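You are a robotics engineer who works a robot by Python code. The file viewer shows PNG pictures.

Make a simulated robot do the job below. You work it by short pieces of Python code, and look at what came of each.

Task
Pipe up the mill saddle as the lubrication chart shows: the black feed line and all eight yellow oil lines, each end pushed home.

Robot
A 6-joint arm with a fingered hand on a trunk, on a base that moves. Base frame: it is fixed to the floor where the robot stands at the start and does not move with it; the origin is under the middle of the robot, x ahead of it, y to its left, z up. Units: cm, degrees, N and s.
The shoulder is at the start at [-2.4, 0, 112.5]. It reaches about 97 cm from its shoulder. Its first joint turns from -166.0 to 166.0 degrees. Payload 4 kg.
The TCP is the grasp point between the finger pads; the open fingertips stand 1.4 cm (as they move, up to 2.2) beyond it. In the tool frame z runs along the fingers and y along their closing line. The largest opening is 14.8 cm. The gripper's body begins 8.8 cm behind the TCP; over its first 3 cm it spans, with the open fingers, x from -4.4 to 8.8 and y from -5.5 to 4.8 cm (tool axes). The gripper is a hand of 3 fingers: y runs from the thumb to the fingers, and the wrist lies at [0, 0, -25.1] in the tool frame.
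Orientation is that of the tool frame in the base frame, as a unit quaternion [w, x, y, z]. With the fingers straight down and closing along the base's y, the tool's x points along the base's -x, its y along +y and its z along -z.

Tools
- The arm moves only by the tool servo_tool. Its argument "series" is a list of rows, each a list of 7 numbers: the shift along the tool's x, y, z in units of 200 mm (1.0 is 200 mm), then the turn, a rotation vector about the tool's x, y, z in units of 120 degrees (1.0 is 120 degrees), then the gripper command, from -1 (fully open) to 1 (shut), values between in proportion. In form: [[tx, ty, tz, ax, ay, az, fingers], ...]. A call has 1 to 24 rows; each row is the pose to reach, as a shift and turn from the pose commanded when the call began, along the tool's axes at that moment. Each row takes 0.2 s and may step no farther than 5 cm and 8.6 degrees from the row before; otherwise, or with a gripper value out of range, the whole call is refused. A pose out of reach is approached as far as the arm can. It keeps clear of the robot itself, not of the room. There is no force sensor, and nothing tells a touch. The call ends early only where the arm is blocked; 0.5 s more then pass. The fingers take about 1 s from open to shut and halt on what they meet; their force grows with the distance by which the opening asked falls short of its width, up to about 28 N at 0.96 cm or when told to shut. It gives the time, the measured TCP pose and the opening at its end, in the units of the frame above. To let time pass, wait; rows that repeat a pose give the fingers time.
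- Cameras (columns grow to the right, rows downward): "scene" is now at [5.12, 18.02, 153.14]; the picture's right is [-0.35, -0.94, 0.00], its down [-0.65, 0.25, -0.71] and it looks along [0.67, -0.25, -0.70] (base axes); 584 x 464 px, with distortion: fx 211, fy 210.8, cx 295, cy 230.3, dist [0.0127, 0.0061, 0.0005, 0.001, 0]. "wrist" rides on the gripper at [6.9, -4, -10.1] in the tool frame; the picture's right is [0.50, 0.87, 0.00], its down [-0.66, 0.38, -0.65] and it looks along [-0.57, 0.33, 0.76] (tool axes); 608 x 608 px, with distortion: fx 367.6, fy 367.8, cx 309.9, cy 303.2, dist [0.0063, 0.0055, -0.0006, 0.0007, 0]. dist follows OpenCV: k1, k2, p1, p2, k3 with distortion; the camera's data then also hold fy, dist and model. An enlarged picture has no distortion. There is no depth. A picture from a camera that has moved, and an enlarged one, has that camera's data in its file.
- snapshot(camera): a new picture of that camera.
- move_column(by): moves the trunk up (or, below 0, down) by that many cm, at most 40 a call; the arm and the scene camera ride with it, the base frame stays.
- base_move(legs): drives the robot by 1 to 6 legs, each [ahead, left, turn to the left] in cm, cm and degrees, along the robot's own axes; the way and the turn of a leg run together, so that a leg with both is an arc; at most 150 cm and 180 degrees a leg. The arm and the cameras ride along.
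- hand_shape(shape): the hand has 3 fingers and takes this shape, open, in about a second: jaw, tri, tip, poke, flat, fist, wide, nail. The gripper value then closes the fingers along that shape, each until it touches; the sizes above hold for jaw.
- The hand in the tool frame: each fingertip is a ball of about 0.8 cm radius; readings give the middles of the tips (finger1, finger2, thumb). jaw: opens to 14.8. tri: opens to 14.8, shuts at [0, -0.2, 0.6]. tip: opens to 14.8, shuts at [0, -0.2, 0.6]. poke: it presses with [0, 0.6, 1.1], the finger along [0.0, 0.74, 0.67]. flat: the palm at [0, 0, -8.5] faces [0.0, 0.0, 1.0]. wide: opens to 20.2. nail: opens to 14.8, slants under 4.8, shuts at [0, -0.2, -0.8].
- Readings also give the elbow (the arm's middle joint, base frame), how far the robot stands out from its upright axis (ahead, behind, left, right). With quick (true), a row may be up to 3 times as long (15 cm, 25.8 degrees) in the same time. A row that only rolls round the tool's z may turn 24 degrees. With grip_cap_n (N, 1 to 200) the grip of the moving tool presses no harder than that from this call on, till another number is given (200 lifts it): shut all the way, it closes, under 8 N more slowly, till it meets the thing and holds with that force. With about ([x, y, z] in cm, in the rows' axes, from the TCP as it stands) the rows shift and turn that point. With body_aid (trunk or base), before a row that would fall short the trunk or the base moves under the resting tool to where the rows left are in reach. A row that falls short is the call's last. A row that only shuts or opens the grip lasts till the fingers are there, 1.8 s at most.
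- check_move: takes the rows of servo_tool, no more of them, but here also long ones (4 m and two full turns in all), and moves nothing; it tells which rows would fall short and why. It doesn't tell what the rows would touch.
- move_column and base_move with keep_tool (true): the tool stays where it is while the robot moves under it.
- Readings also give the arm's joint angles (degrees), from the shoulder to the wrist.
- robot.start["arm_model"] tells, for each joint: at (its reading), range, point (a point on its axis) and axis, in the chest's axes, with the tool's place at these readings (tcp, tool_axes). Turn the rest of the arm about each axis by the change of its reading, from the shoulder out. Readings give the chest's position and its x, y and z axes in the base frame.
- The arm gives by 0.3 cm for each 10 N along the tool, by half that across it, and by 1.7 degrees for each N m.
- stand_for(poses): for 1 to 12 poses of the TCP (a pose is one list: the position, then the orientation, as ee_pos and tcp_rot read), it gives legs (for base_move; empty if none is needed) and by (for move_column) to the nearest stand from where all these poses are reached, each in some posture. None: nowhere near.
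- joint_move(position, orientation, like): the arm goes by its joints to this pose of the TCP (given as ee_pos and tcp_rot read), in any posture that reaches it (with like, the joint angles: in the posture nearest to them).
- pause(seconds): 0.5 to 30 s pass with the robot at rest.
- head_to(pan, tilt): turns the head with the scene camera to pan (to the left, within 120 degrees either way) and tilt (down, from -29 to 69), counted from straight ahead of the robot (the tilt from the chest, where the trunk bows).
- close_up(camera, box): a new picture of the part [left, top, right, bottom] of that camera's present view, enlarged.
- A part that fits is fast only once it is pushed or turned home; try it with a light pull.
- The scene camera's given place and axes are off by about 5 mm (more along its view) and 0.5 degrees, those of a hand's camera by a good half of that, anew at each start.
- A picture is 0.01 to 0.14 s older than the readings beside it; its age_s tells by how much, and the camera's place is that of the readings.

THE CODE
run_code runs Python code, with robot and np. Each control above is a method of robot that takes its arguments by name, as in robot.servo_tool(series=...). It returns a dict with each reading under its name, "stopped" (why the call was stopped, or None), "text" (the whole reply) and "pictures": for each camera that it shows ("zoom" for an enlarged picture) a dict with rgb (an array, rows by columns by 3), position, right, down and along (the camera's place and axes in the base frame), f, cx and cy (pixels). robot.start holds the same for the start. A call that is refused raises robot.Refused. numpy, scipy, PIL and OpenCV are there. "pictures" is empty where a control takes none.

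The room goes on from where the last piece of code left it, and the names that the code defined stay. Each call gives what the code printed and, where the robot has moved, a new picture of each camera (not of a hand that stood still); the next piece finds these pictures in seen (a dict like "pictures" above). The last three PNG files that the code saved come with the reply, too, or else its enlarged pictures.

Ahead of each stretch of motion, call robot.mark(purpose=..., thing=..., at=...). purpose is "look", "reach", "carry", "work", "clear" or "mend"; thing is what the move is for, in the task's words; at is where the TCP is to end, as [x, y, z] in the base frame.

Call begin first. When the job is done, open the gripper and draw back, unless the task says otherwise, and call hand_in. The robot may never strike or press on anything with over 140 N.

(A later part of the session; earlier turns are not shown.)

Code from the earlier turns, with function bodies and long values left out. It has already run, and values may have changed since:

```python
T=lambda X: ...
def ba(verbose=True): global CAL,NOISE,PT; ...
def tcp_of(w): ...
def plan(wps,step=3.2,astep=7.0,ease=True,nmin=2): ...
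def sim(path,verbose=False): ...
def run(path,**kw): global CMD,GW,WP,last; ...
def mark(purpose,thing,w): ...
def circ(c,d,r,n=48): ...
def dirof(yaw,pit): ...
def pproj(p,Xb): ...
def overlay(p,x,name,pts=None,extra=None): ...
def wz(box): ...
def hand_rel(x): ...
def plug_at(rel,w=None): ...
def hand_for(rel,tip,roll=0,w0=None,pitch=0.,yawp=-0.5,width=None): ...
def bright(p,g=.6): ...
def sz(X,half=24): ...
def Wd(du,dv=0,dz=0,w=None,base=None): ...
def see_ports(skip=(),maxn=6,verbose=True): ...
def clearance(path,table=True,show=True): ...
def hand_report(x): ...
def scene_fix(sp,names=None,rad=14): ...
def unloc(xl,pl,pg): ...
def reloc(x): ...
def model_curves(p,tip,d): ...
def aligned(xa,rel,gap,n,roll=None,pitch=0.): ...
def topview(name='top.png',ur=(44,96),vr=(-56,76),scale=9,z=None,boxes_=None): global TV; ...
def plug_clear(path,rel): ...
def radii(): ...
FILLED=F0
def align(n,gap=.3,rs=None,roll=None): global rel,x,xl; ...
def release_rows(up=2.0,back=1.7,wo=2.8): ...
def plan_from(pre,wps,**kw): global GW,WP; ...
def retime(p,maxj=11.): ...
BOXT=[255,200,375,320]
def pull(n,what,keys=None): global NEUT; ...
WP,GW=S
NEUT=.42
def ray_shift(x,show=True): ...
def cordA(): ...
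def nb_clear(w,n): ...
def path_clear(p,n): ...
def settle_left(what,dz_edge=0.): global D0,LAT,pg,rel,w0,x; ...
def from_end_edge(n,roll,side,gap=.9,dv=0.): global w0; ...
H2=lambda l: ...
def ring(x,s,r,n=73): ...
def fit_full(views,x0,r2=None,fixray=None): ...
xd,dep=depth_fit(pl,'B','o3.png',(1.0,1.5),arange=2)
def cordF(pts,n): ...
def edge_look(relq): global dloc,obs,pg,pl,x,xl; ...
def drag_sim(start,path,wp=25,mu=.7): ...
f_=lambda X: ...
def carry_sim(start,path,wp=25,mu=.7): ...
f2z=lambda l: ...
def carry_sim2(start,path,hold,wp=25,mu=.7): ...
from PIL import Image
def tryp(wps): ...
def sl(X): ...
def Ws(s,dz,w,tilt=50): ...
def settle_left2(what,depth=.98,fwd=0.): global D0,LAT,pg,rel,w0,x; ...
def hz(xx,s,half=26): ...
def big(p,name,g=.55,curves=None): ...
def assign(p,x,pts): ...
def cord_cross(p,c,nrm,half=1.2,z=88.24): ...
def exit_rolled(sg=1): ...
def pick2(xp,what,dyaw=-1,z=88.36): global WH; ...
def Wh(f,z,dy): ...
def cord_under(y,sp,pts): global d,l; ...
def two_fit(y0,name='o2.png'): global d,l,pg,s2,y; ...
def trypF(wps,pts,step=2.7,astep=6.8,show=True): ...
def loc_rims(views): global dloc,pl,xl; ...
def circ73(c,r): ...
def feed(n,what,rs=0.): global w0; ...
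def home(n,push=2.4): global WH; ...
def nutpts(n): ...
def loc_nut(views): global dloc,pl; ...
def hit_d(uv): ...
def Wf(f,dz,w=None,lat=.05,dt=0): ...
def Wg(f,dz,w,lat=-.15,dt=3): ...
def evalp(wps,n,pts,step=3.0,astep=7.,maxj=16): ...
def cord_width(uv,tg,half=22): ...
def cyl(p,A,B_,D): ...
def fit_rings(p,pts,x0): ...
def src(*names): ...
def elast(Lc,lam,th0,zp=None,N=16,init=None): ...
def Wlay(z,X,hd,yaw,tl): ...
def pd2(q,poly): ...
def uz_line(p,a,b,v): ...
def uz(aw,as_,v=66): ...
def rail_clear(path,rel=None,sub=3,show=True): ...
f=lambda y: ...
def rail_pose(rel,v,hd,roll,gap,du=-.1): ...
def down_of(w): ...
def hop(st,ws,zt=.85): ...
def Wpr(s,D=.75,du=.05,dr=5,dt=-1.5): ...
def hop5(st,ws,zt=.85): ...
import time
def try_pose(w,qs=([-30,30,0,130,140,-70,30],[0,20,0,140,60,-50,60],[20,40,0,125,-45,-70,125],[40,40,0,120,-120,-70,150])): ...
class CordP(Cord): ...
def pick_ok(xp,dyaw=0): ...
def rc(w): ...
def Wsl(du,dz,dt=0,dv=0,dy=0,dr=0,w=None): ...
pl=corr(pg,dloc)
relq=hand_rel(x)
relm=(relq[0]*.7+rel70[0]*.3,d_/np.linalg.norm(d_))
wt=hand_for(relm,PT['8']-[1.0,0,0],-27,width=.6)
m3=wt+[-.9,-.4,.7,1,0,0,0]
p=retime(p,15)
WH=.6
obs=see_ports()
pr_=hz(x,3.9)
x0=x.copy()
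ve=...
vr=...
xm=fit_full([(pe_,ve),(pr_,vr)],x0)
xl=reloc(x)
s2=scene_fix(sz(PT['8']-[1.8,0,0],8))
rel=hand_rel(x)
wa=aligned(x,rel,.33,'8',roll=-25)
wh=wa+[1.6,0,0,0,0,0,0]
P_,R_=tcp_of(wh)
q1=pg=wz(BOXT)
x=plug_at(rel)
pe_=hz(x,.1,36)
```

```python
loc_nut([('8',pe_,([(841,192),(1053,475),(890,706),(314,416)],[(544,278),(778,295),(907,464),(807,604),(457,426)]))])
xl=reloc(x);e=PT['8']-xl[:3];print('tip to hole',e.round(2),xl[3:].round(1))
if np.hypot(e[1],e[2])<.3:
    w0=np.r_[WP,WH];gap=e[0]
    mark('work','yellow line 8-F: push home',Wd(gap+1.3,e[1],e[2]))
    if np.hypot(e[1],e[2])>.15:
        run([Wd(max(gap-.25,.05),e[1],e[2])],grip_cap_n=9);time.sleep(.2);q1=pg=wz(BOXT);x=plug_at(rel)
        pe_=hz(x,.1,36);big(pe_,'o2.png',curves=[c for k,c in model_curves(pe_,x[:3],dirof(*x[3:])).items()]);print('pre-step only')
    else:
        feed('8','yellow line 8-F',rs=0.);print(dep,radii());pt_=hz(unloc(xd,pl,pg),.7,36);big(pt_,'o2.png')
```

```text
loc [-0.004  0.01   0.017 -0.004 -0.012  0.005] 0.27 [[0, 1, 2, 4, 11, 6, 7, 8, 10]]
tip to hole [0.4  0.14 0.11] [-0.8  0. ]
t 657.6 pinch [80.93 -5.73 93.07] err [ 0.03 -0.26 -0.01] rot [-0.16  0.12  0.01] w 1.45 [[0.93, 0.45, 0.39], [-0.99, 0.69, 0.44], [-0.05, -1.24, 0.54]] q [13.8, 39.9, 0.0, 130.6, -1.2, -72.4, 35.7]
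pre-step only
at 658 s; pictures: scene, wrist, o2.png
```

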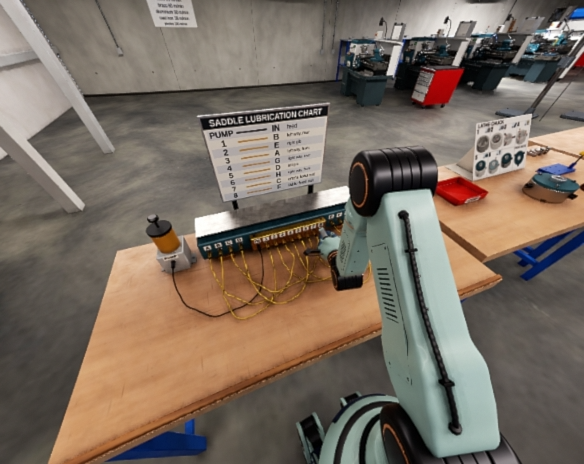

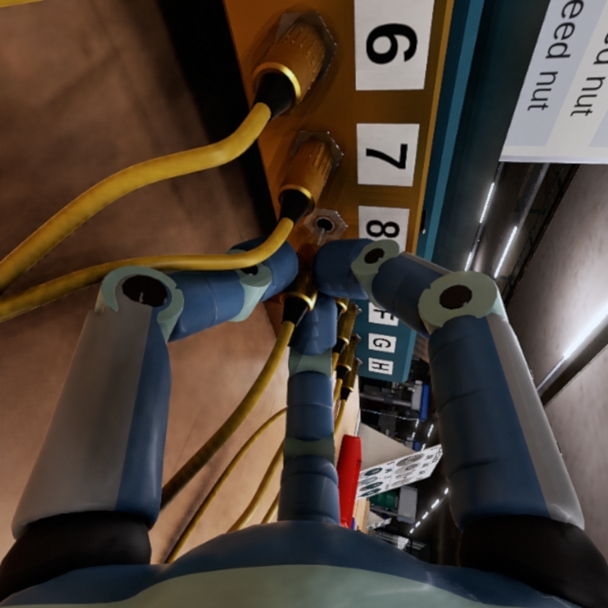

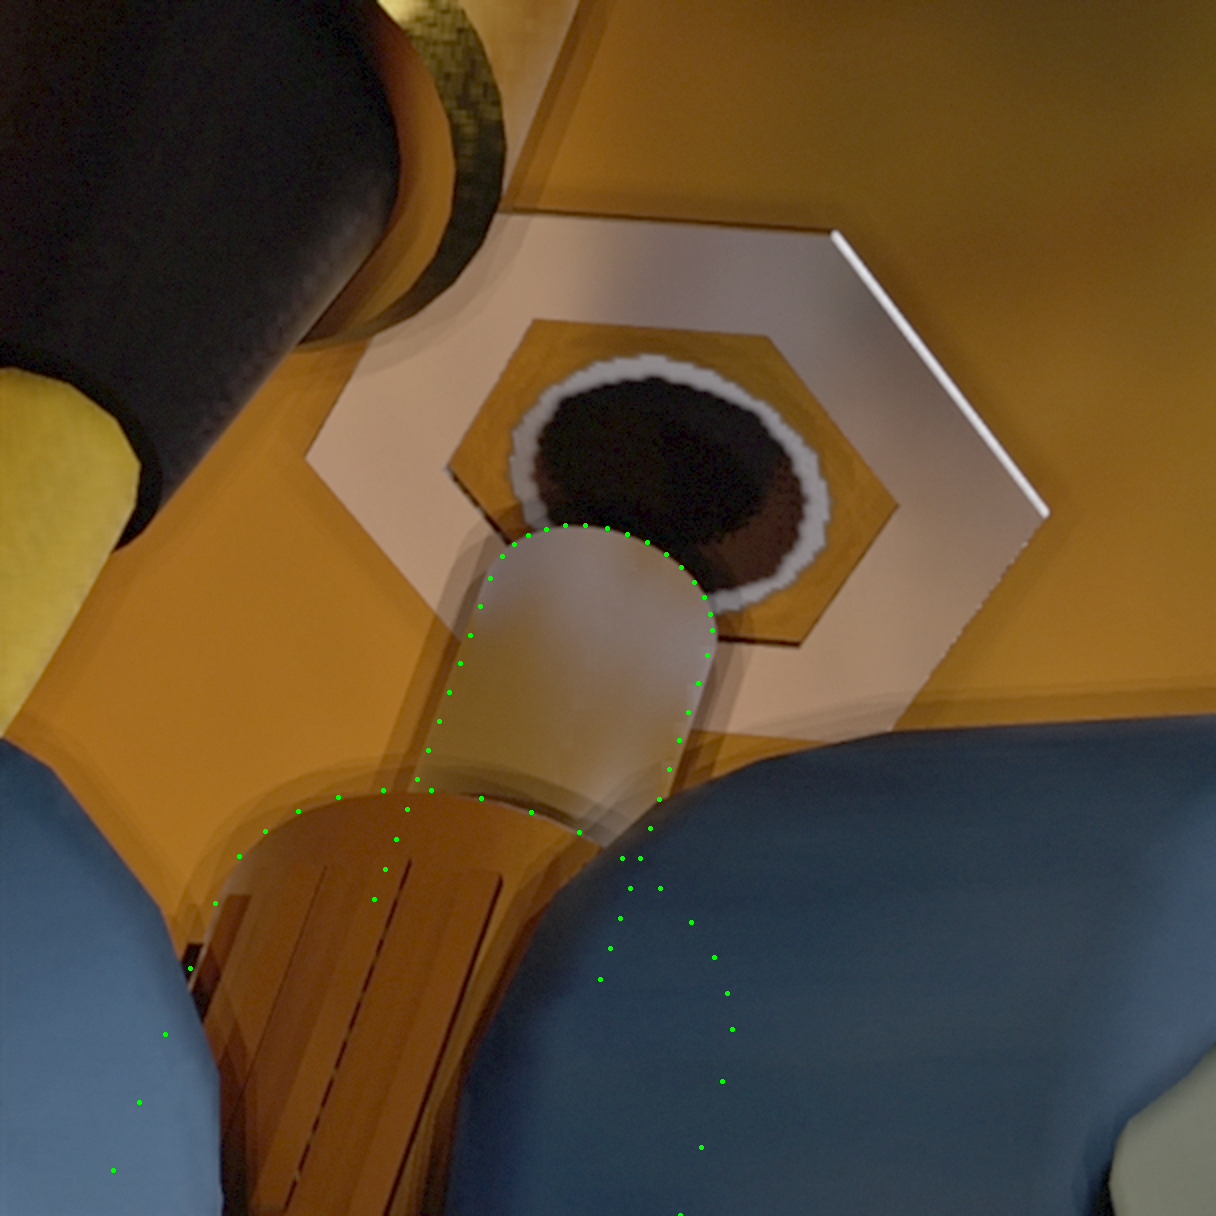

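```python
loc_nut([('8',pe_,([(831,234),(1044,517),(305,457)],[(534,319),(768,336),(897,505),(799,643),(448,467)]))])
xl=reloc(x);e=PT['8']-xl[:3];print('tip to hole',e.round(2),xl[3:].round(1))
if np.hypot(e[1],e[2])<.2:
    feed('8','yellow line 8-F',rs=0.);print(dep,radii());pt_=hz(unloc(xd,pl,pg),.7,36);big(pt_,'o2.png')
```

```text
loc [-0.024 -0.005  0.001  0.002 -0.014  0.001] 0.3 [[0, 1, 4, 11, 6, 7, 8, 10]]
tip to hole [0.31 0.09 0.1 ] [-0.8  0. ]
t 658.9 pinch [81.71 -5.4  93.26] err [-0.11 -0.02  0.08] rot [-0.16  0.12  0.01] w 1.37 [[0.8, 0.49, 0.44], [-1.12, 0.71, 0.51], [-0.05, -1.24, 0.54]] q [13.2, 39.9, 0.0, 129.6, -0.6, -71.2, 35.6]
loc [0. 0. 0. 0. 0. 0.] sd [0.07 0.07 0.07] chi []
8 depth 0.52 yaw,pitch [-0.2  0.8] off [-0.02  0.  ] score 0.43
f1 [ 2.64 -0.    1.23] | f2 [ 3.19 -1.12 -0.25] | th [ 3.02  1.1  -0.31] rel tilt 70.0 rel yaw 3.9
cam [73.81  5.52 97.59]
0.5171391321091061 [0.94 1.33 1.24]
at 659 s; pictures: scene, wrist, o1.png, o2.png
```

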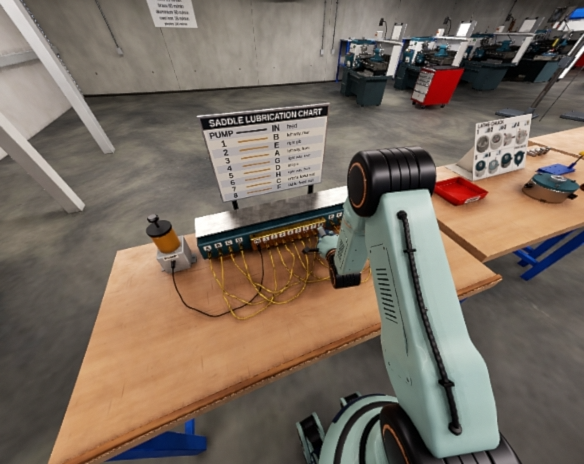

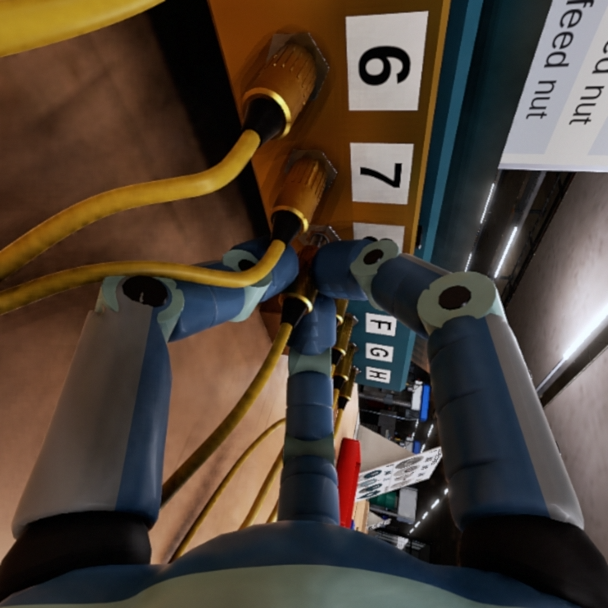

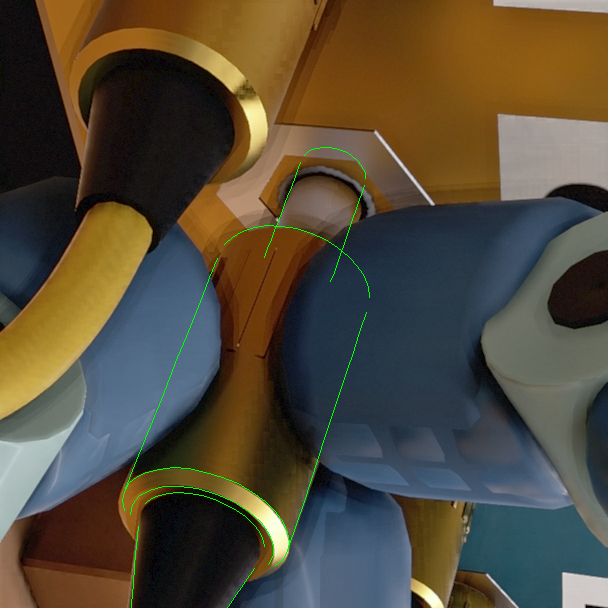

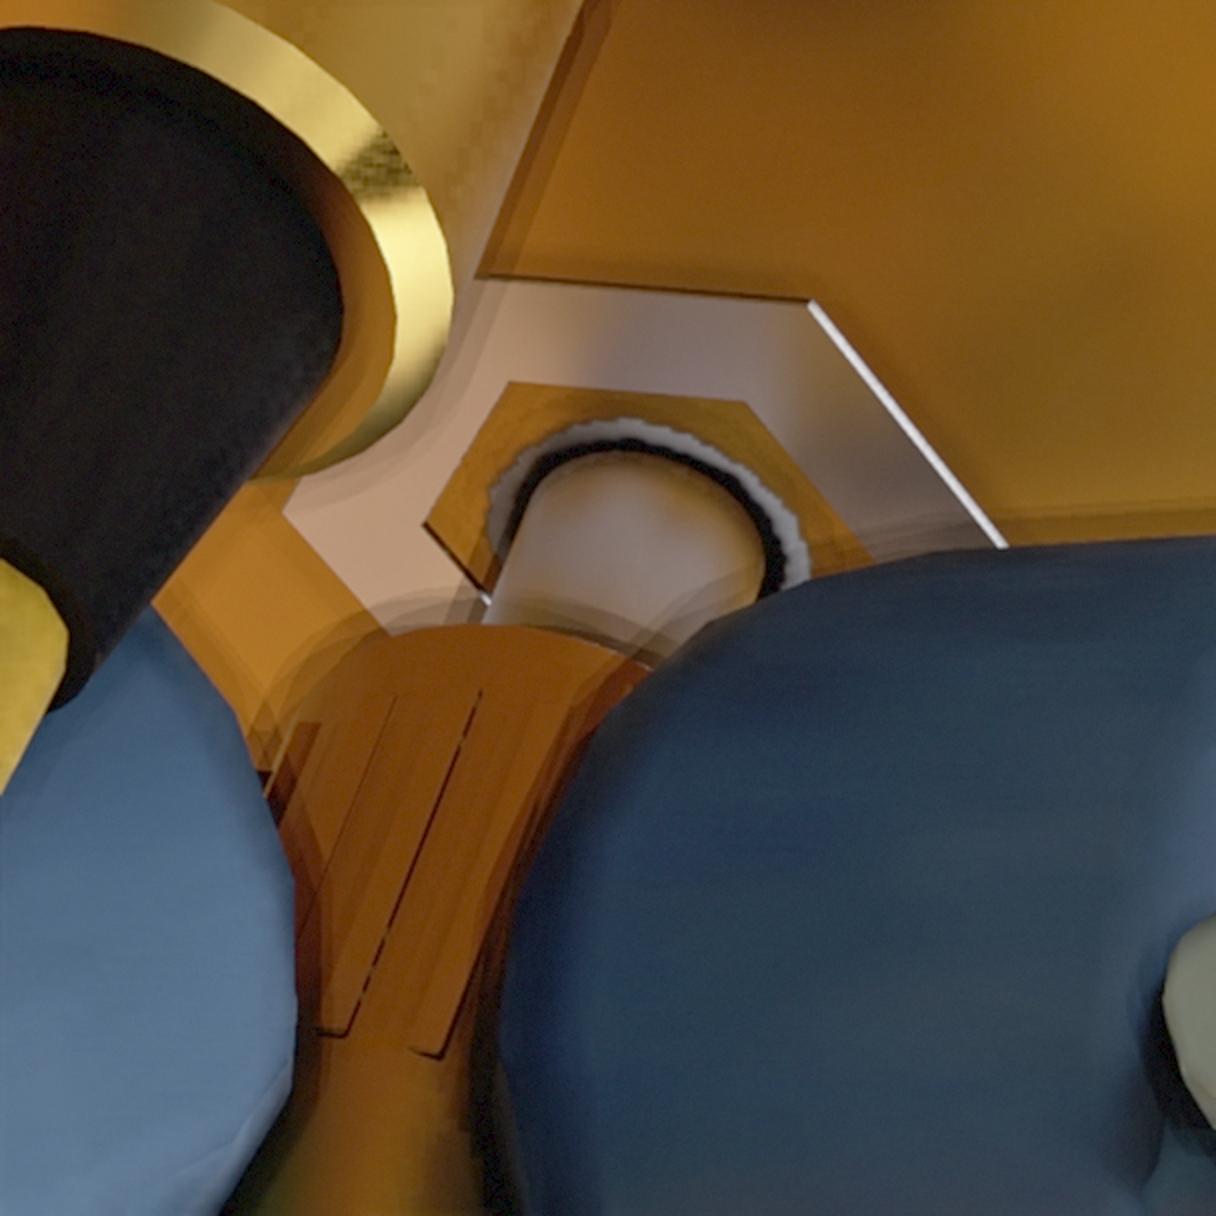

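```python
home('8',2.3);print(dep,radii());pt_=hz(unloc(xd,pl,pg),2.0,55);big(pt_,'o1.png')
if dep>1.15:
    print(pull('8','yellow line 8-F'),dep,radii());pt_=hz(unloc(xd,pl,pg),2.0,55);big(pt_,'o2.png')
```

```text
t 660.2 pinch [82.73 -5.6  93.39] err [-0.79 -0.11  0.33] rot [-0.19  0.06  0.02] w 1.47 [[0.68, 0.37, 0.31], [-1.0, 0.71, 0.41], [-0.1, -1.25, 0.39]] q [13.0, 40.2, 0.0, 127.5, -0.5, -69.5, 35.6]
loc [0. 0. 0. 0. 0. 0.] sd [0.07 0.07 0.07] chi []
8 depth 1.2 yaw,pitch [-2.2 -2.6] off [-0.01  0.03] score 0.44
f1 [ 2.56 -0.16  1.03] | f2 [ 2.88 -1.28 -0.23] | th [ 2.83  0.87 -0.42] rel tilt 74.0 rel yaw 3.5
cam [74.87  5.33 97.67]
1.2013719917912984 [0.77 1.23 1.25]
t 661.1 pinch [82.54 -5.52 93.33] err [ 0.24 -0.15  0.16] rot [-0.15 -0.1  -0.06] w 1.3 [[0.77, 0.47, 0.42], [-0.98, 0.71, 0.52], [0.03, -1.25, 0.53]] q [13.1, 40.2, 0.0, 128.3, -0.7, -70.5, 35.7]
loc [0. 0. 0. 0. 0. 0.] sd [0.07 0.07 0.07] chi []
8 depth 1.21 yaw,pitch [-1.7 -2. ] off [-0.    0.01] score 0.43
f1 [ 2.6  -0.14  1.13] | f2 [ 2.98 -1.2  -0.24] | th [ 2.85  1.   -0.34] rel tilt 73.3 rel yaw 3.9
cam [74.6   5.39 97.62]
True 1.2056047225294773 [0.9  1.21 1.25]
at 661 s; pictures: scene, wrist, o1.png, o3.png, o2.png
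```

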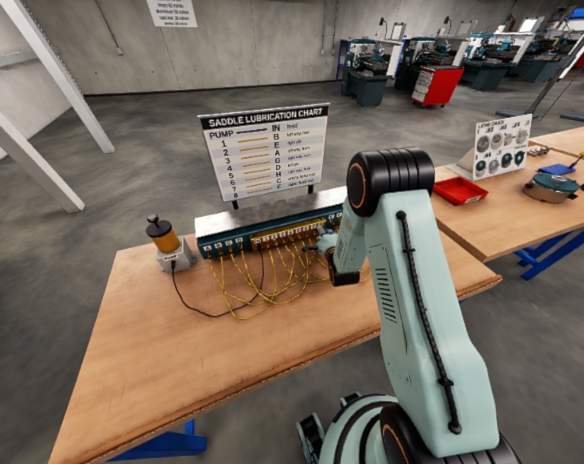

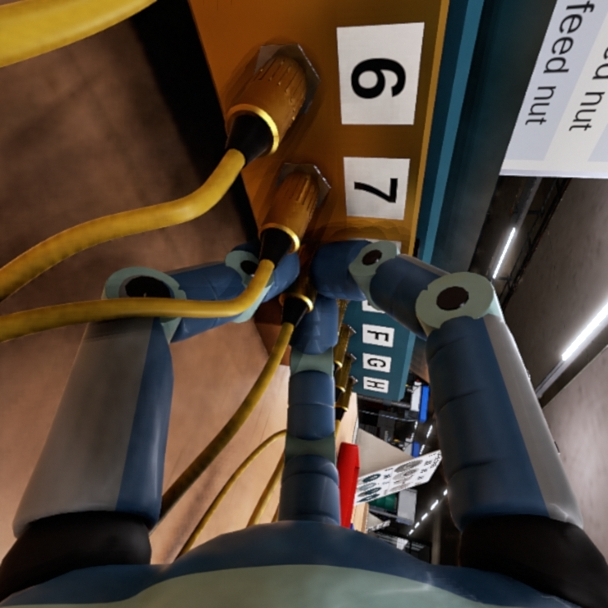

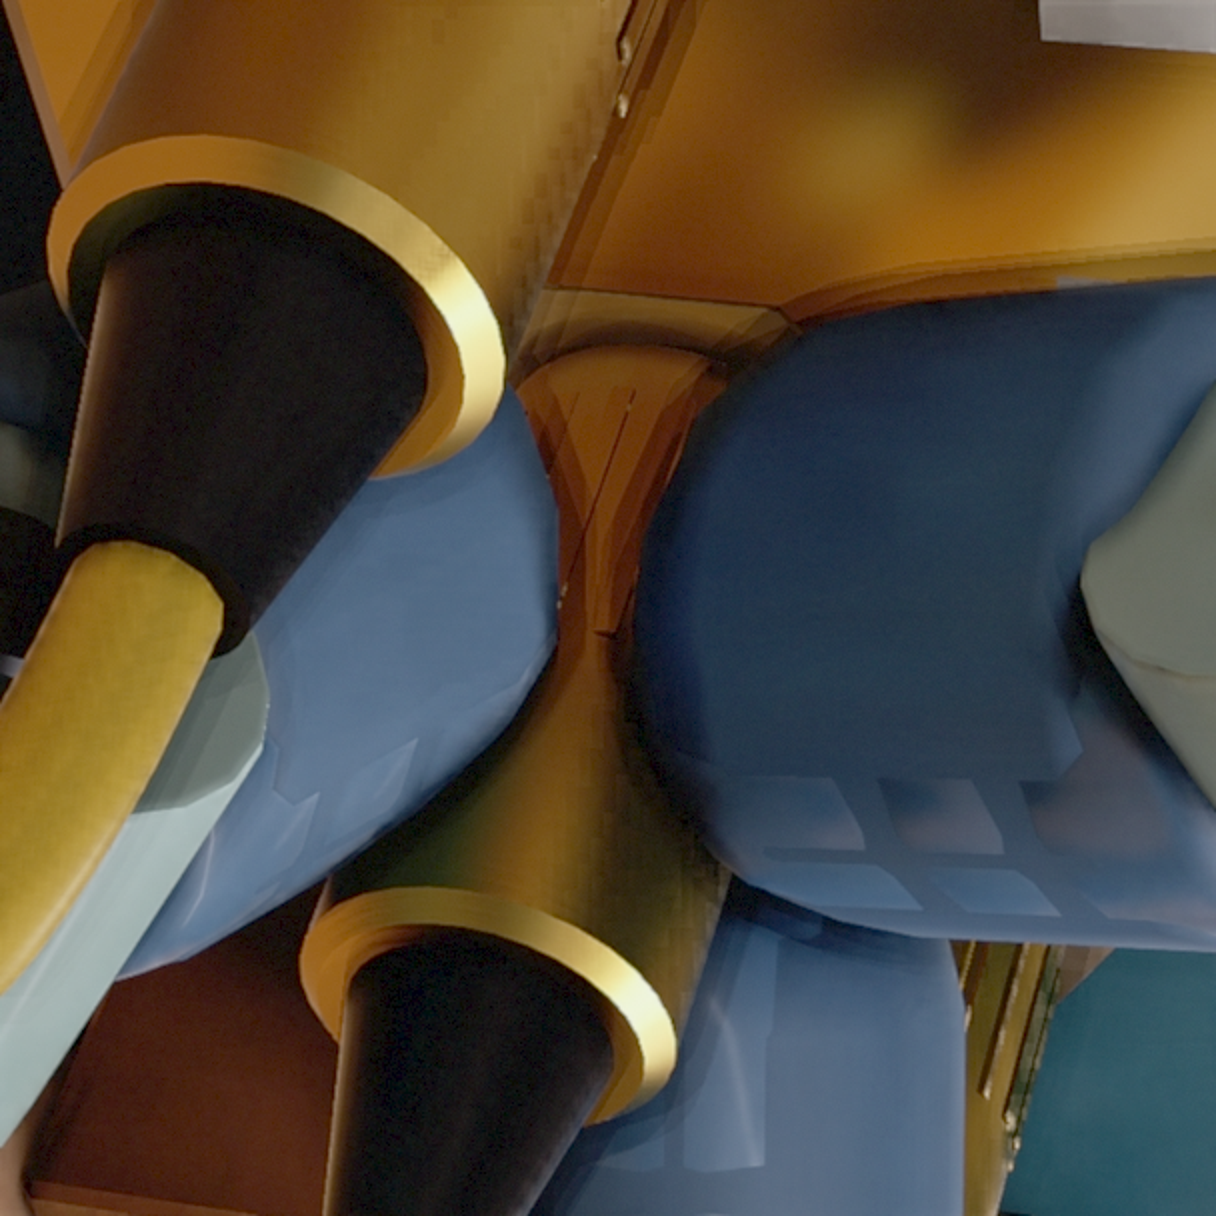

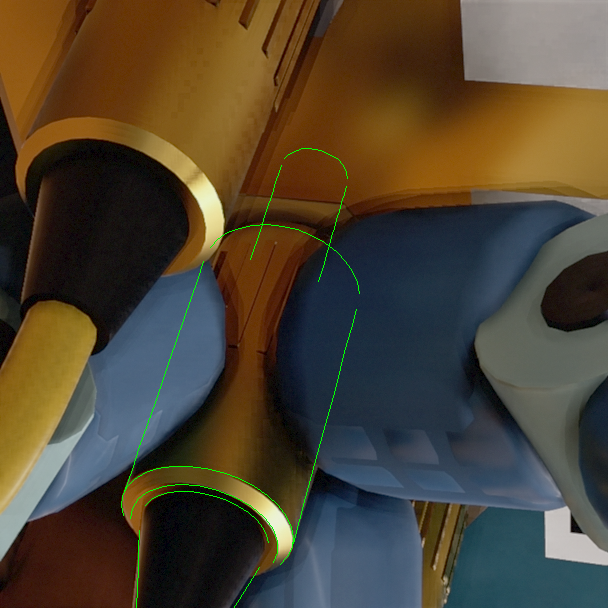

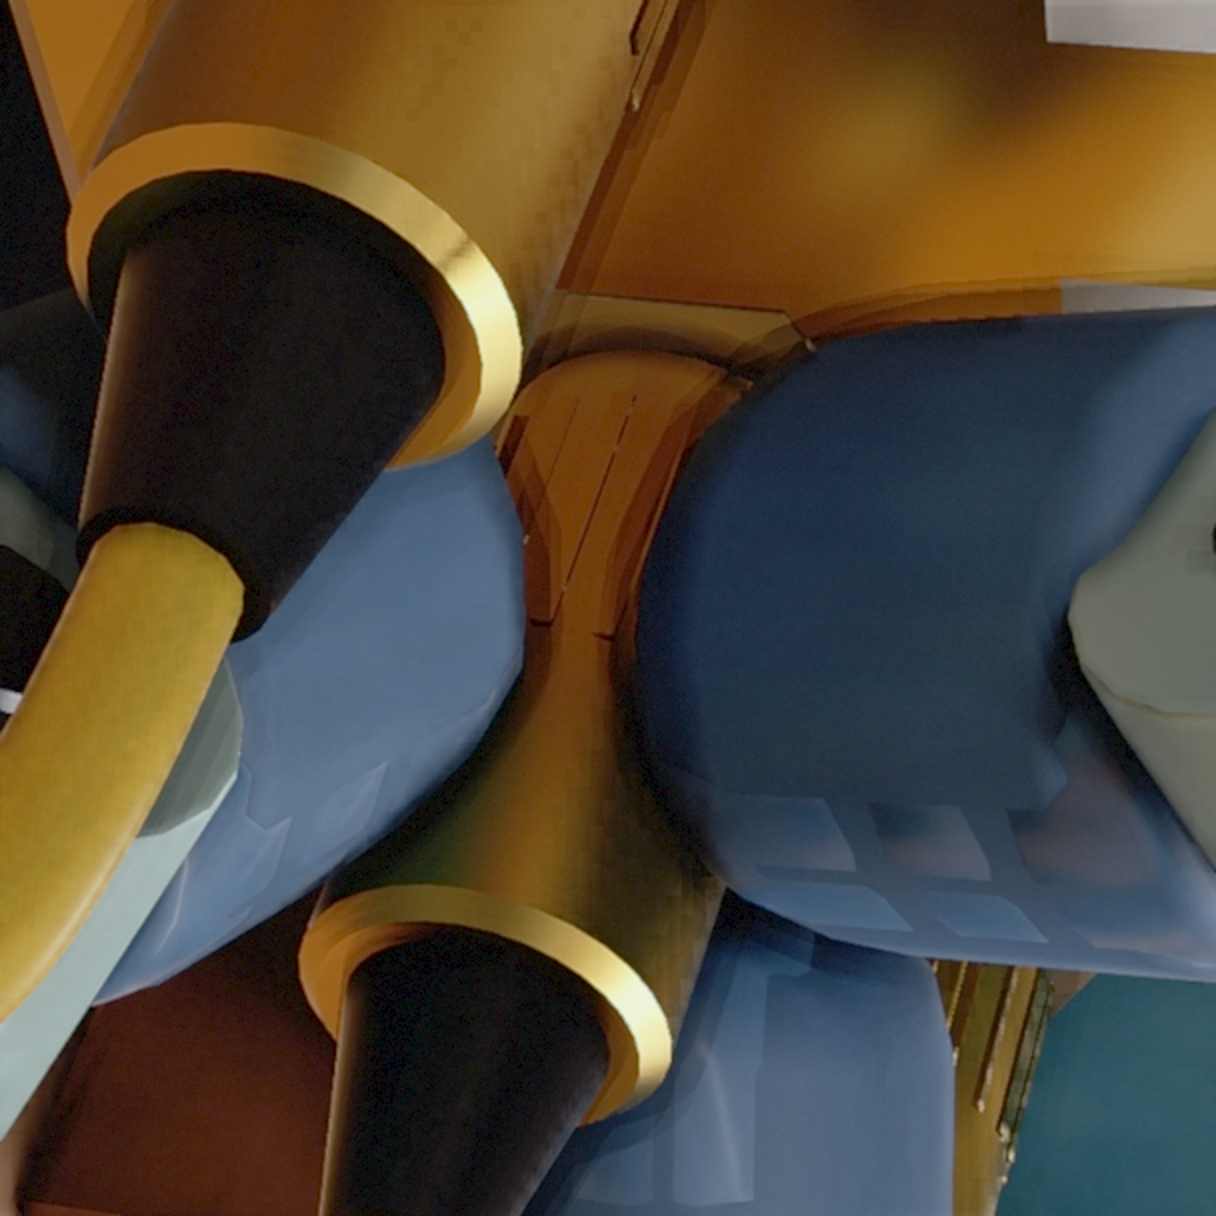

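```python
FILLED.add('8')
pre,c=release_rows(wo=2.4);c=Wd(NEUT-2.0,-.2,1.0,w=2.5);c[4]-=3;c[5]*=.8
d_=Wd(NEUT-4,-1.6,3.8,w=2.6);d_[4]-=6;d_[5]*=.5
e_=np.array([75.5,-12,102,-3,60,-4,5.]);fin=np.array([68,-29,110,4,54,12,14.8])
p=plan_from(pre,[c,d_,e_,fin],step=3.8,astep=7.5);p=retime(p,13);print(sim(p,True));clearance(p[2:]);path_clear(p[1:9],'E');path_clear(p[1:9],'8');print(p.round(1))
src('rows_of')
```

```text
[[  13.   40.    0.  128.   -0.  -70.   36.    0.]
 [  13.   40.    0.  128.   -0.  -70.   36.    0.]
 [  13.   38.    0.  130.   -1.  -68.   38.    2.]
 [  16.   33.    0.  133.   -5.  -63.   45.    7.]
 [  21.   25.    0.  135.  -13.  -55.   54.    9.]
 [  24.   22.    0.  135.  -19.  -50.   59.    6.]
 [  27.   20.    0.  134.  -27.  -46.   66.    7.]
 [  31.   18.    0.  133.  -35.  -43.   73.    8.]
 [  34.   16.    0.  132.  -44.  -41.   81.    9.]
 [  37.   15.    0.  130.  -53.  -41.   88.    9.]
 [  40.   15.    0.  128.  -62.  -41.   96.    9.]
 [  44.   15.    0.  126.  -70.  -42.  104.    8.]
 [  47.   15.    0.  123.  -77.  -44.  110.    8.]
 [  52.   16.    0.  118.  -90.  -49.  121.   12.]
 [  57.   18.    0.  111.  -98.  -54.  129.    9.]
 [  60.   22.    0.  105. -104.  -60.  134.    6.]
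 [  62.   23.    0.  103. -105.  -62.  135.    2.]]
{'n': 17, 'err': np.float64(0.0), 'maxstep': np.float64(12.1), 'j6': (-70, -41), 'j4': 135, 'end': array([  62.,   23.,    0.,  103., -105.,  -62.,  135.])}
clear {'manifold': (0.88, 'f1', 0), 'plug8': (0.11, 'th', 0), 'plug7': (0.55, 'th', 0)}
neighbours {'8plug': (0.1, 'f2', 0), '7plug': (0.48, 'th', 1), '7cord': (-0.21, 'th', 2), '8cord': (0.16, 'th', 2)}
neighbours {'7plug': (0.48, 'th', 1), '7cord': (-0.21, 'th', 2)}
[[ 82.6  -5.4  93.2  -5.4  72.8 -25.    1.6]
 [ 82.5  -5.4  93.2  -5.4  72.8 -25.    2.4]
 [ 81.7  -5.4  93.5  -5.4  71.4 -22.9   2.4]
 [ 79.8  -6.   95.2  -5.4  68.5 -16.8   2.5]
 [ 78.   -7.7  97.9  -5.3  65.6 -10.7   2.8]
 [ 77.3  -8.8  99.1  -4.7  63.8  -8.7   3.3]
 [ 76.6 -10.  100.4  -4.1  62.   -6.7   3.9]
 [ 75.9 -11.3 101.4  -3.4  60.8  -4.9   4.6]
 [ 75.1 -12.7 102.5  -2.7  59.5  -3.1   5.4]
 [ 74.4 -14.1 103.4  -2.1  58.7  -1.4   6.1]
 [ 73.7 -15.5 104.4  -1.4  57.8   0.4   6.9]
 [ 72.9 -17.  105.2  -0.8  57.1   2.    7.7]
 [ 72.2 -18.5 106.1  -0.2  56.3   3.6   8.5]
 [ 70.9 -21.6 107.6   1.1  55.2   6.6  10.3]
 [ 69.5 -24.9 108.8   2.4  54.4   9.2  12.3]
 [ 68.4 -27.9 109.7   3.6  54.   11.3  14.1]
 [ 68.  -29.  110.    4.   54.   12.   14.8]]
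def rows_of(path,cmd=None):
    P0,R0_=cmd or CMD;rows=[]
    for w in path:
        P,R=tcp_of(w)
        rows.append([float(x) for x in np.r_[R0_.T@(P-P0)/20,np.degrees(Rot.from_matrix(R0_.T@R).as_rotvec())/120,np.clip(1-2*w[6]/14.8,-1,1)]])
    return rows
at 661 s; pictures: none, as the robot has not moved
```

```python
mark('clear','yellow line 8-F',fin);run(p,grip_cap_n=5);time.sleep(1.0)
topview('top.png',ur=(52,98),vr=(-32,62),scale=12,z=88.2)
s=sz(np.array([86,7.,93.8]),36);Image.fromarray(bright(s,.75)['rgb']).resize((1168,924),Image.BICUBIC).save('o1.png')
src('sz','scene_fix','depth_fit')
```

```text
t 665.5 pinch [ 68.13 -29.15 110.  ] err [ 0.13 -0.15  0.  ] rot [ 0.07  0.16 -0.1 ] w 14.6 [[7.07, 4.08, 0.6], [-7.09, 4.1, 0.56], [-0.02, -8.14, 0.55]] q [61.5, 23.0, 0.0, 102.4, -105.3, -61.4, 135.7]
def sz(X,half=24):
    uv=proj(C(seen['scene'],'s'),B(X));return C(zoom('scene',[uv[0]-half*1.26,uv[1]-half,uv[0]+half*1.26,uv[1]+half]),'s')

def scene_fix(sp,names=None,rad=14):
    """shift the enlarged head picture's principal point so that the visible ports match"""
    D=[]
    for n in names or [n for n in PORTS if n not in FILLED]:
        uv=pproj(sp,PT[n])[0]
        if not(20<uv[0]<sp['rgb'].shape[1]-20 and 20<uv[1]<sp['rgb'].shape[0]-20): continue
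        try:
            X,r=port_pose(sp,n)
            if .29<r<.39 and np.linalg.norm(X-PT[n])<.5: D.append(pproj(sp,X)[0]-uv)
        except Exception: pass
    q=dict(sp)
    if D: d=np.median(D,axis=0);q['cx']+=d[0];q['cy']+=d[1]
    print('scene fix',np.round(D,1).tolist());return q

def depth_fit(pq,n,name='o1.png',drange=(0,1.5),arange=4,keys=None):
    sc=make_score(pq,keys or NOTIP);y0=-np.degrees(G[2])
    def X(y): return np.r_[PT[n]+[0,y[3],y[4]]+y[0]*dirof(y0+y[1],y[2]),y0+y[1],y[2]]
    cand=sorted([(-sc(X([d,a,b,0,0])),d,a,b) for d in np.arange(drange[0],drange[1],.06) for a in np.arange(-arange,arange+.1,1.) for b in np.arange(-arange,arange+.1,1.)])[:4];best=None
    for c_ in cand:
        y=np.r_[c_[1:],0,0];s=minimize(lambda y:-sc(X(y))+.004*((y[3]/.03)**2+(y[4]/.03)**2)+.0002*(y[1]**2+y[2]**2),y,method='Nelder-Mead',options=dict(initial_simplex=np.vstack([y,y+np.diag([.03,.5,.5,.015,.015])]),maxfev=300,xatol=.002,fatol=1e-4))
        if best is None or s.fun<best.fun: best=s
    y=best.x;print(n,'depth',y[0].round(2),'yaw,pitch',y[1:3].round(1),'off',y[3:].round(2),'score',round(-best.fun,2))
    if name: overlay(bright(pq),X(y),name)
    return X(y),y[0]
at 666 s; pictures: scene, wrist, top.png, o1.png
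```

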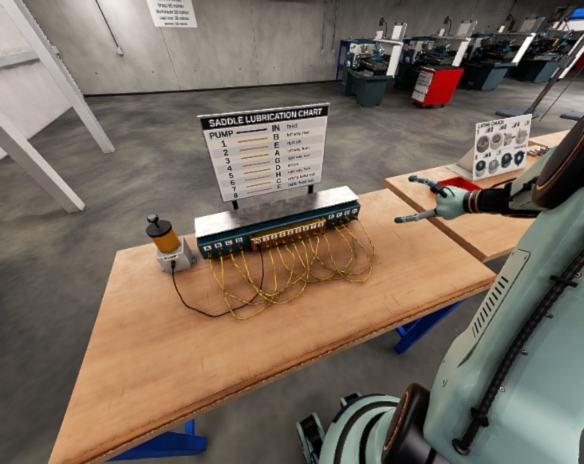

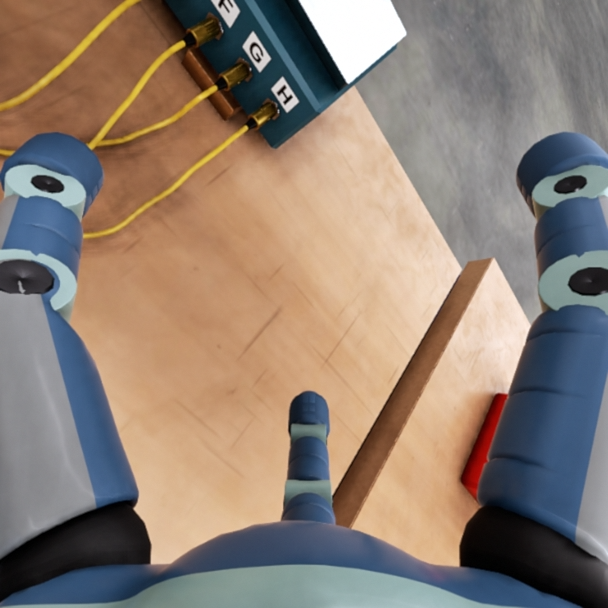

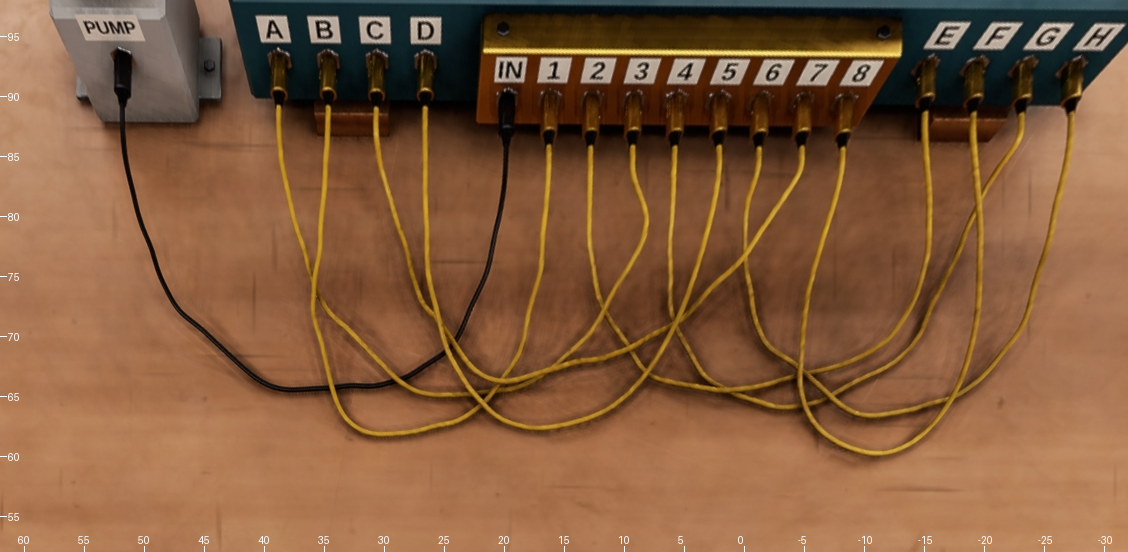

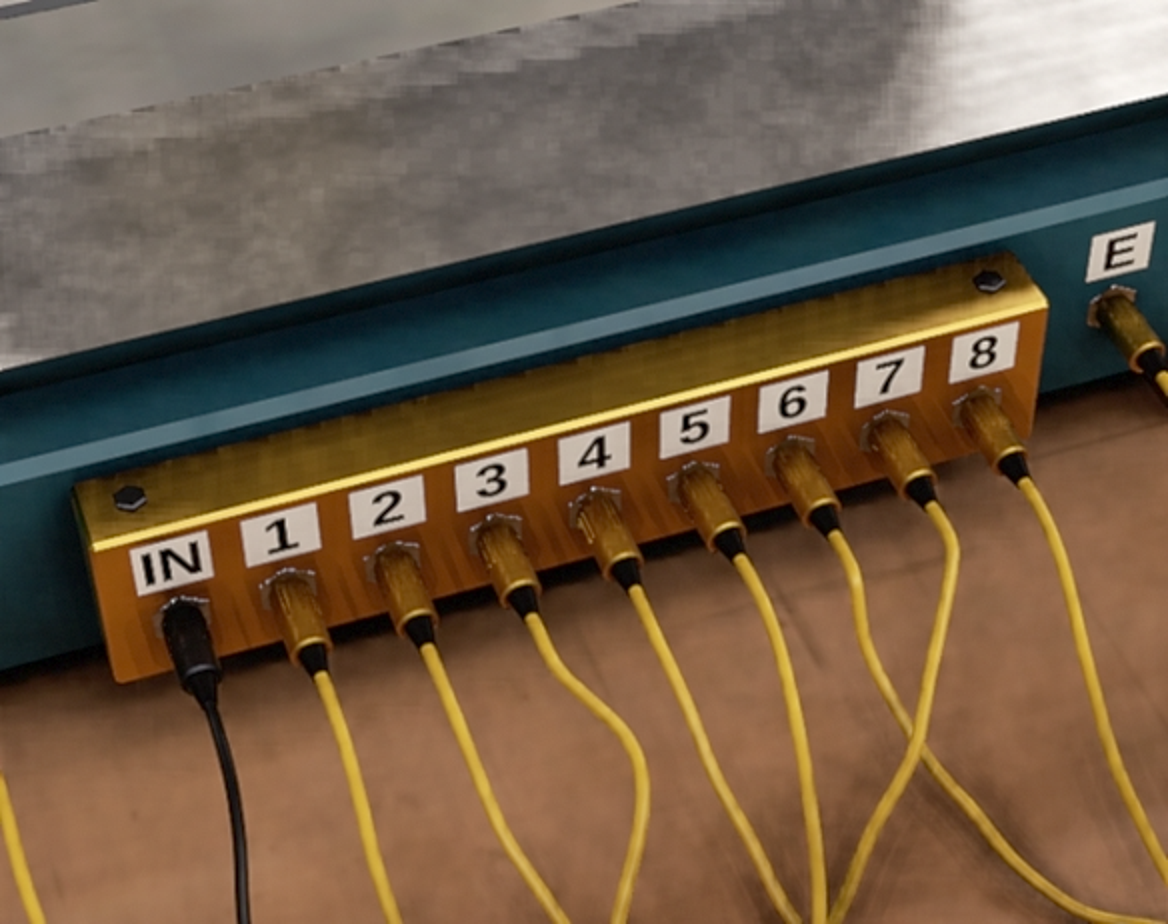

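```python
ch=robot.close_up(camera='scene',box=[190,95,340,214])['pictures']['zoom'];Image.fromarray(ch['rgb']).resize((1168,928),Image.BICUBIC).save('o1.png')
names=['P','A','B','C','D','IN','1','2','3','4','5','6','7','8','E','F','G','H'];tiles=[];zs={}
for n in names:
    s=sz(PT[n]-[1.4,0,0],6);zs[n]=s;uv=pproj(s,PT[n]-[1.4,0,0])[0]
    im=Image.fromarray(bright(s,.6)['rgb']).crop((int(uv[0])-90,int(uv[1])-125,int(uv[0])+90,int(uv[1])+100)).resize((360,450),Image.BICUBIC);tiles.append(im)
for k,nm_ in enumerate(('o2.png','o3.png')):
    M=Image.new('RGB',(1080,1350))
    for i,t in enumerate(tiles[9*k:9*k+9]): M.paste(t,(360*(i%3),450*(i//3)))
    M.save(nm_)
```

```text
at 666 s; pictures: o1.png, o2.png, o3.png
```

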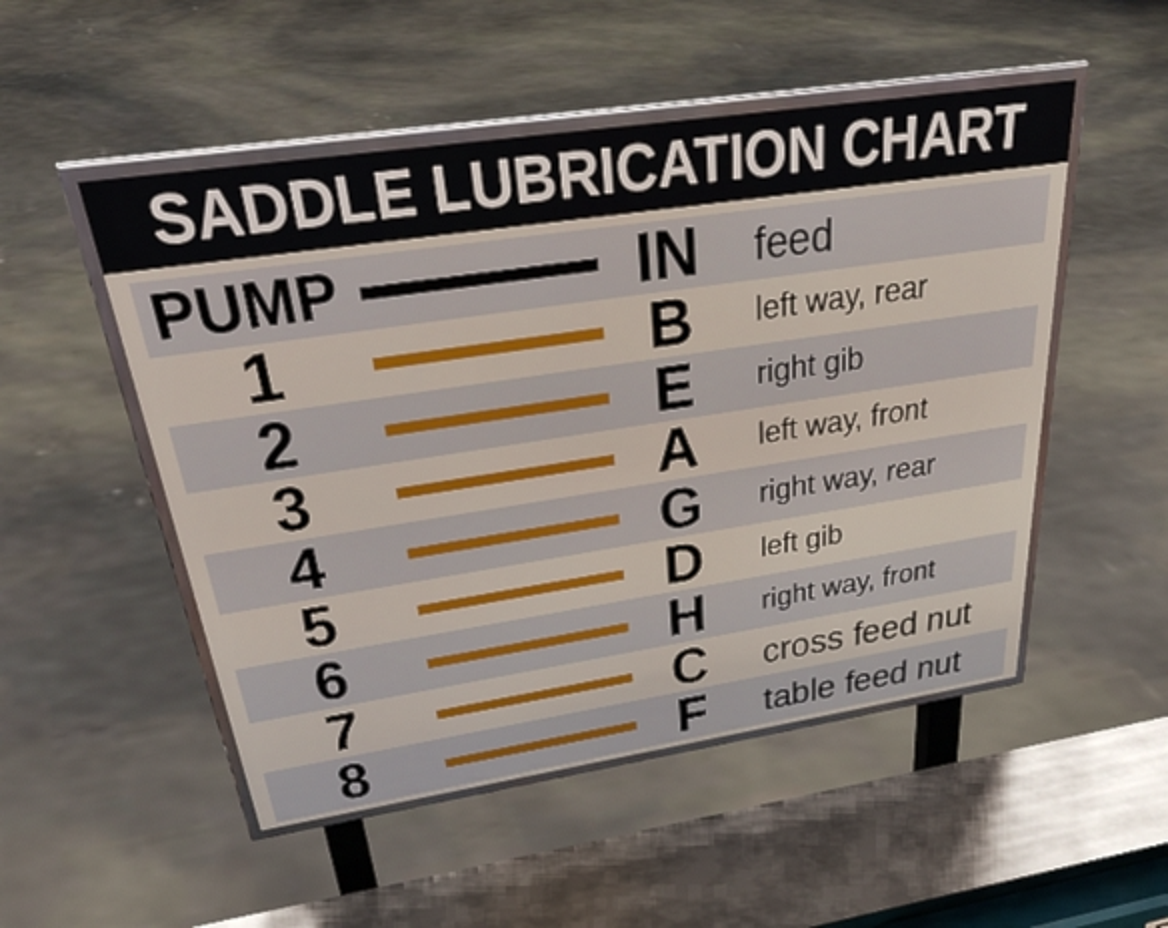

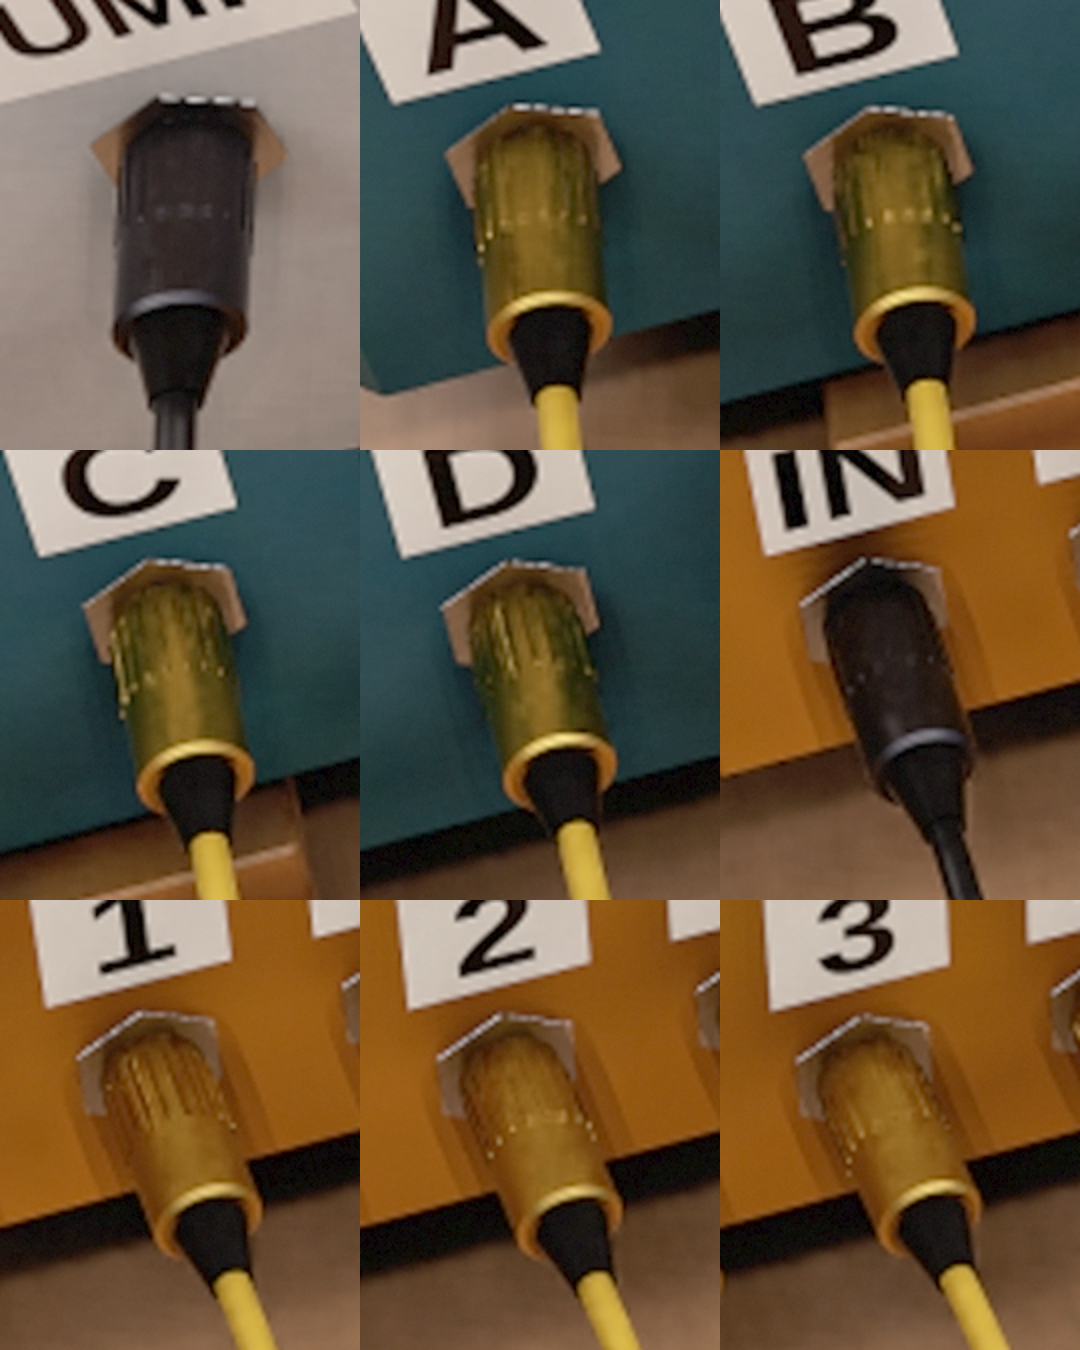

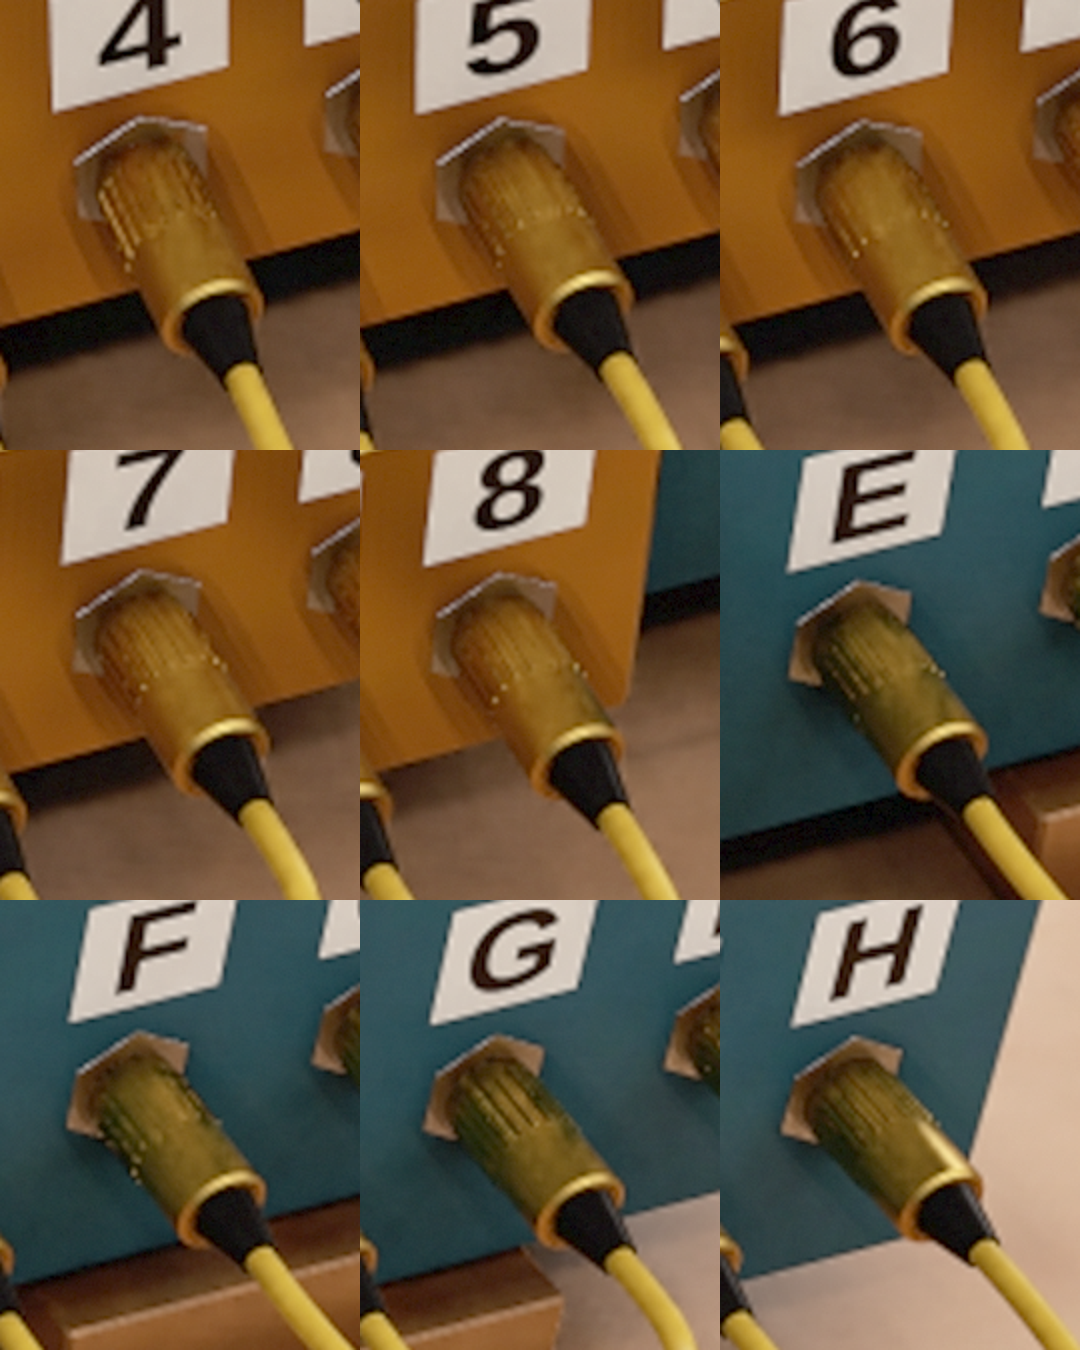

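Request:
hand_in()

```text
Handed in.
```

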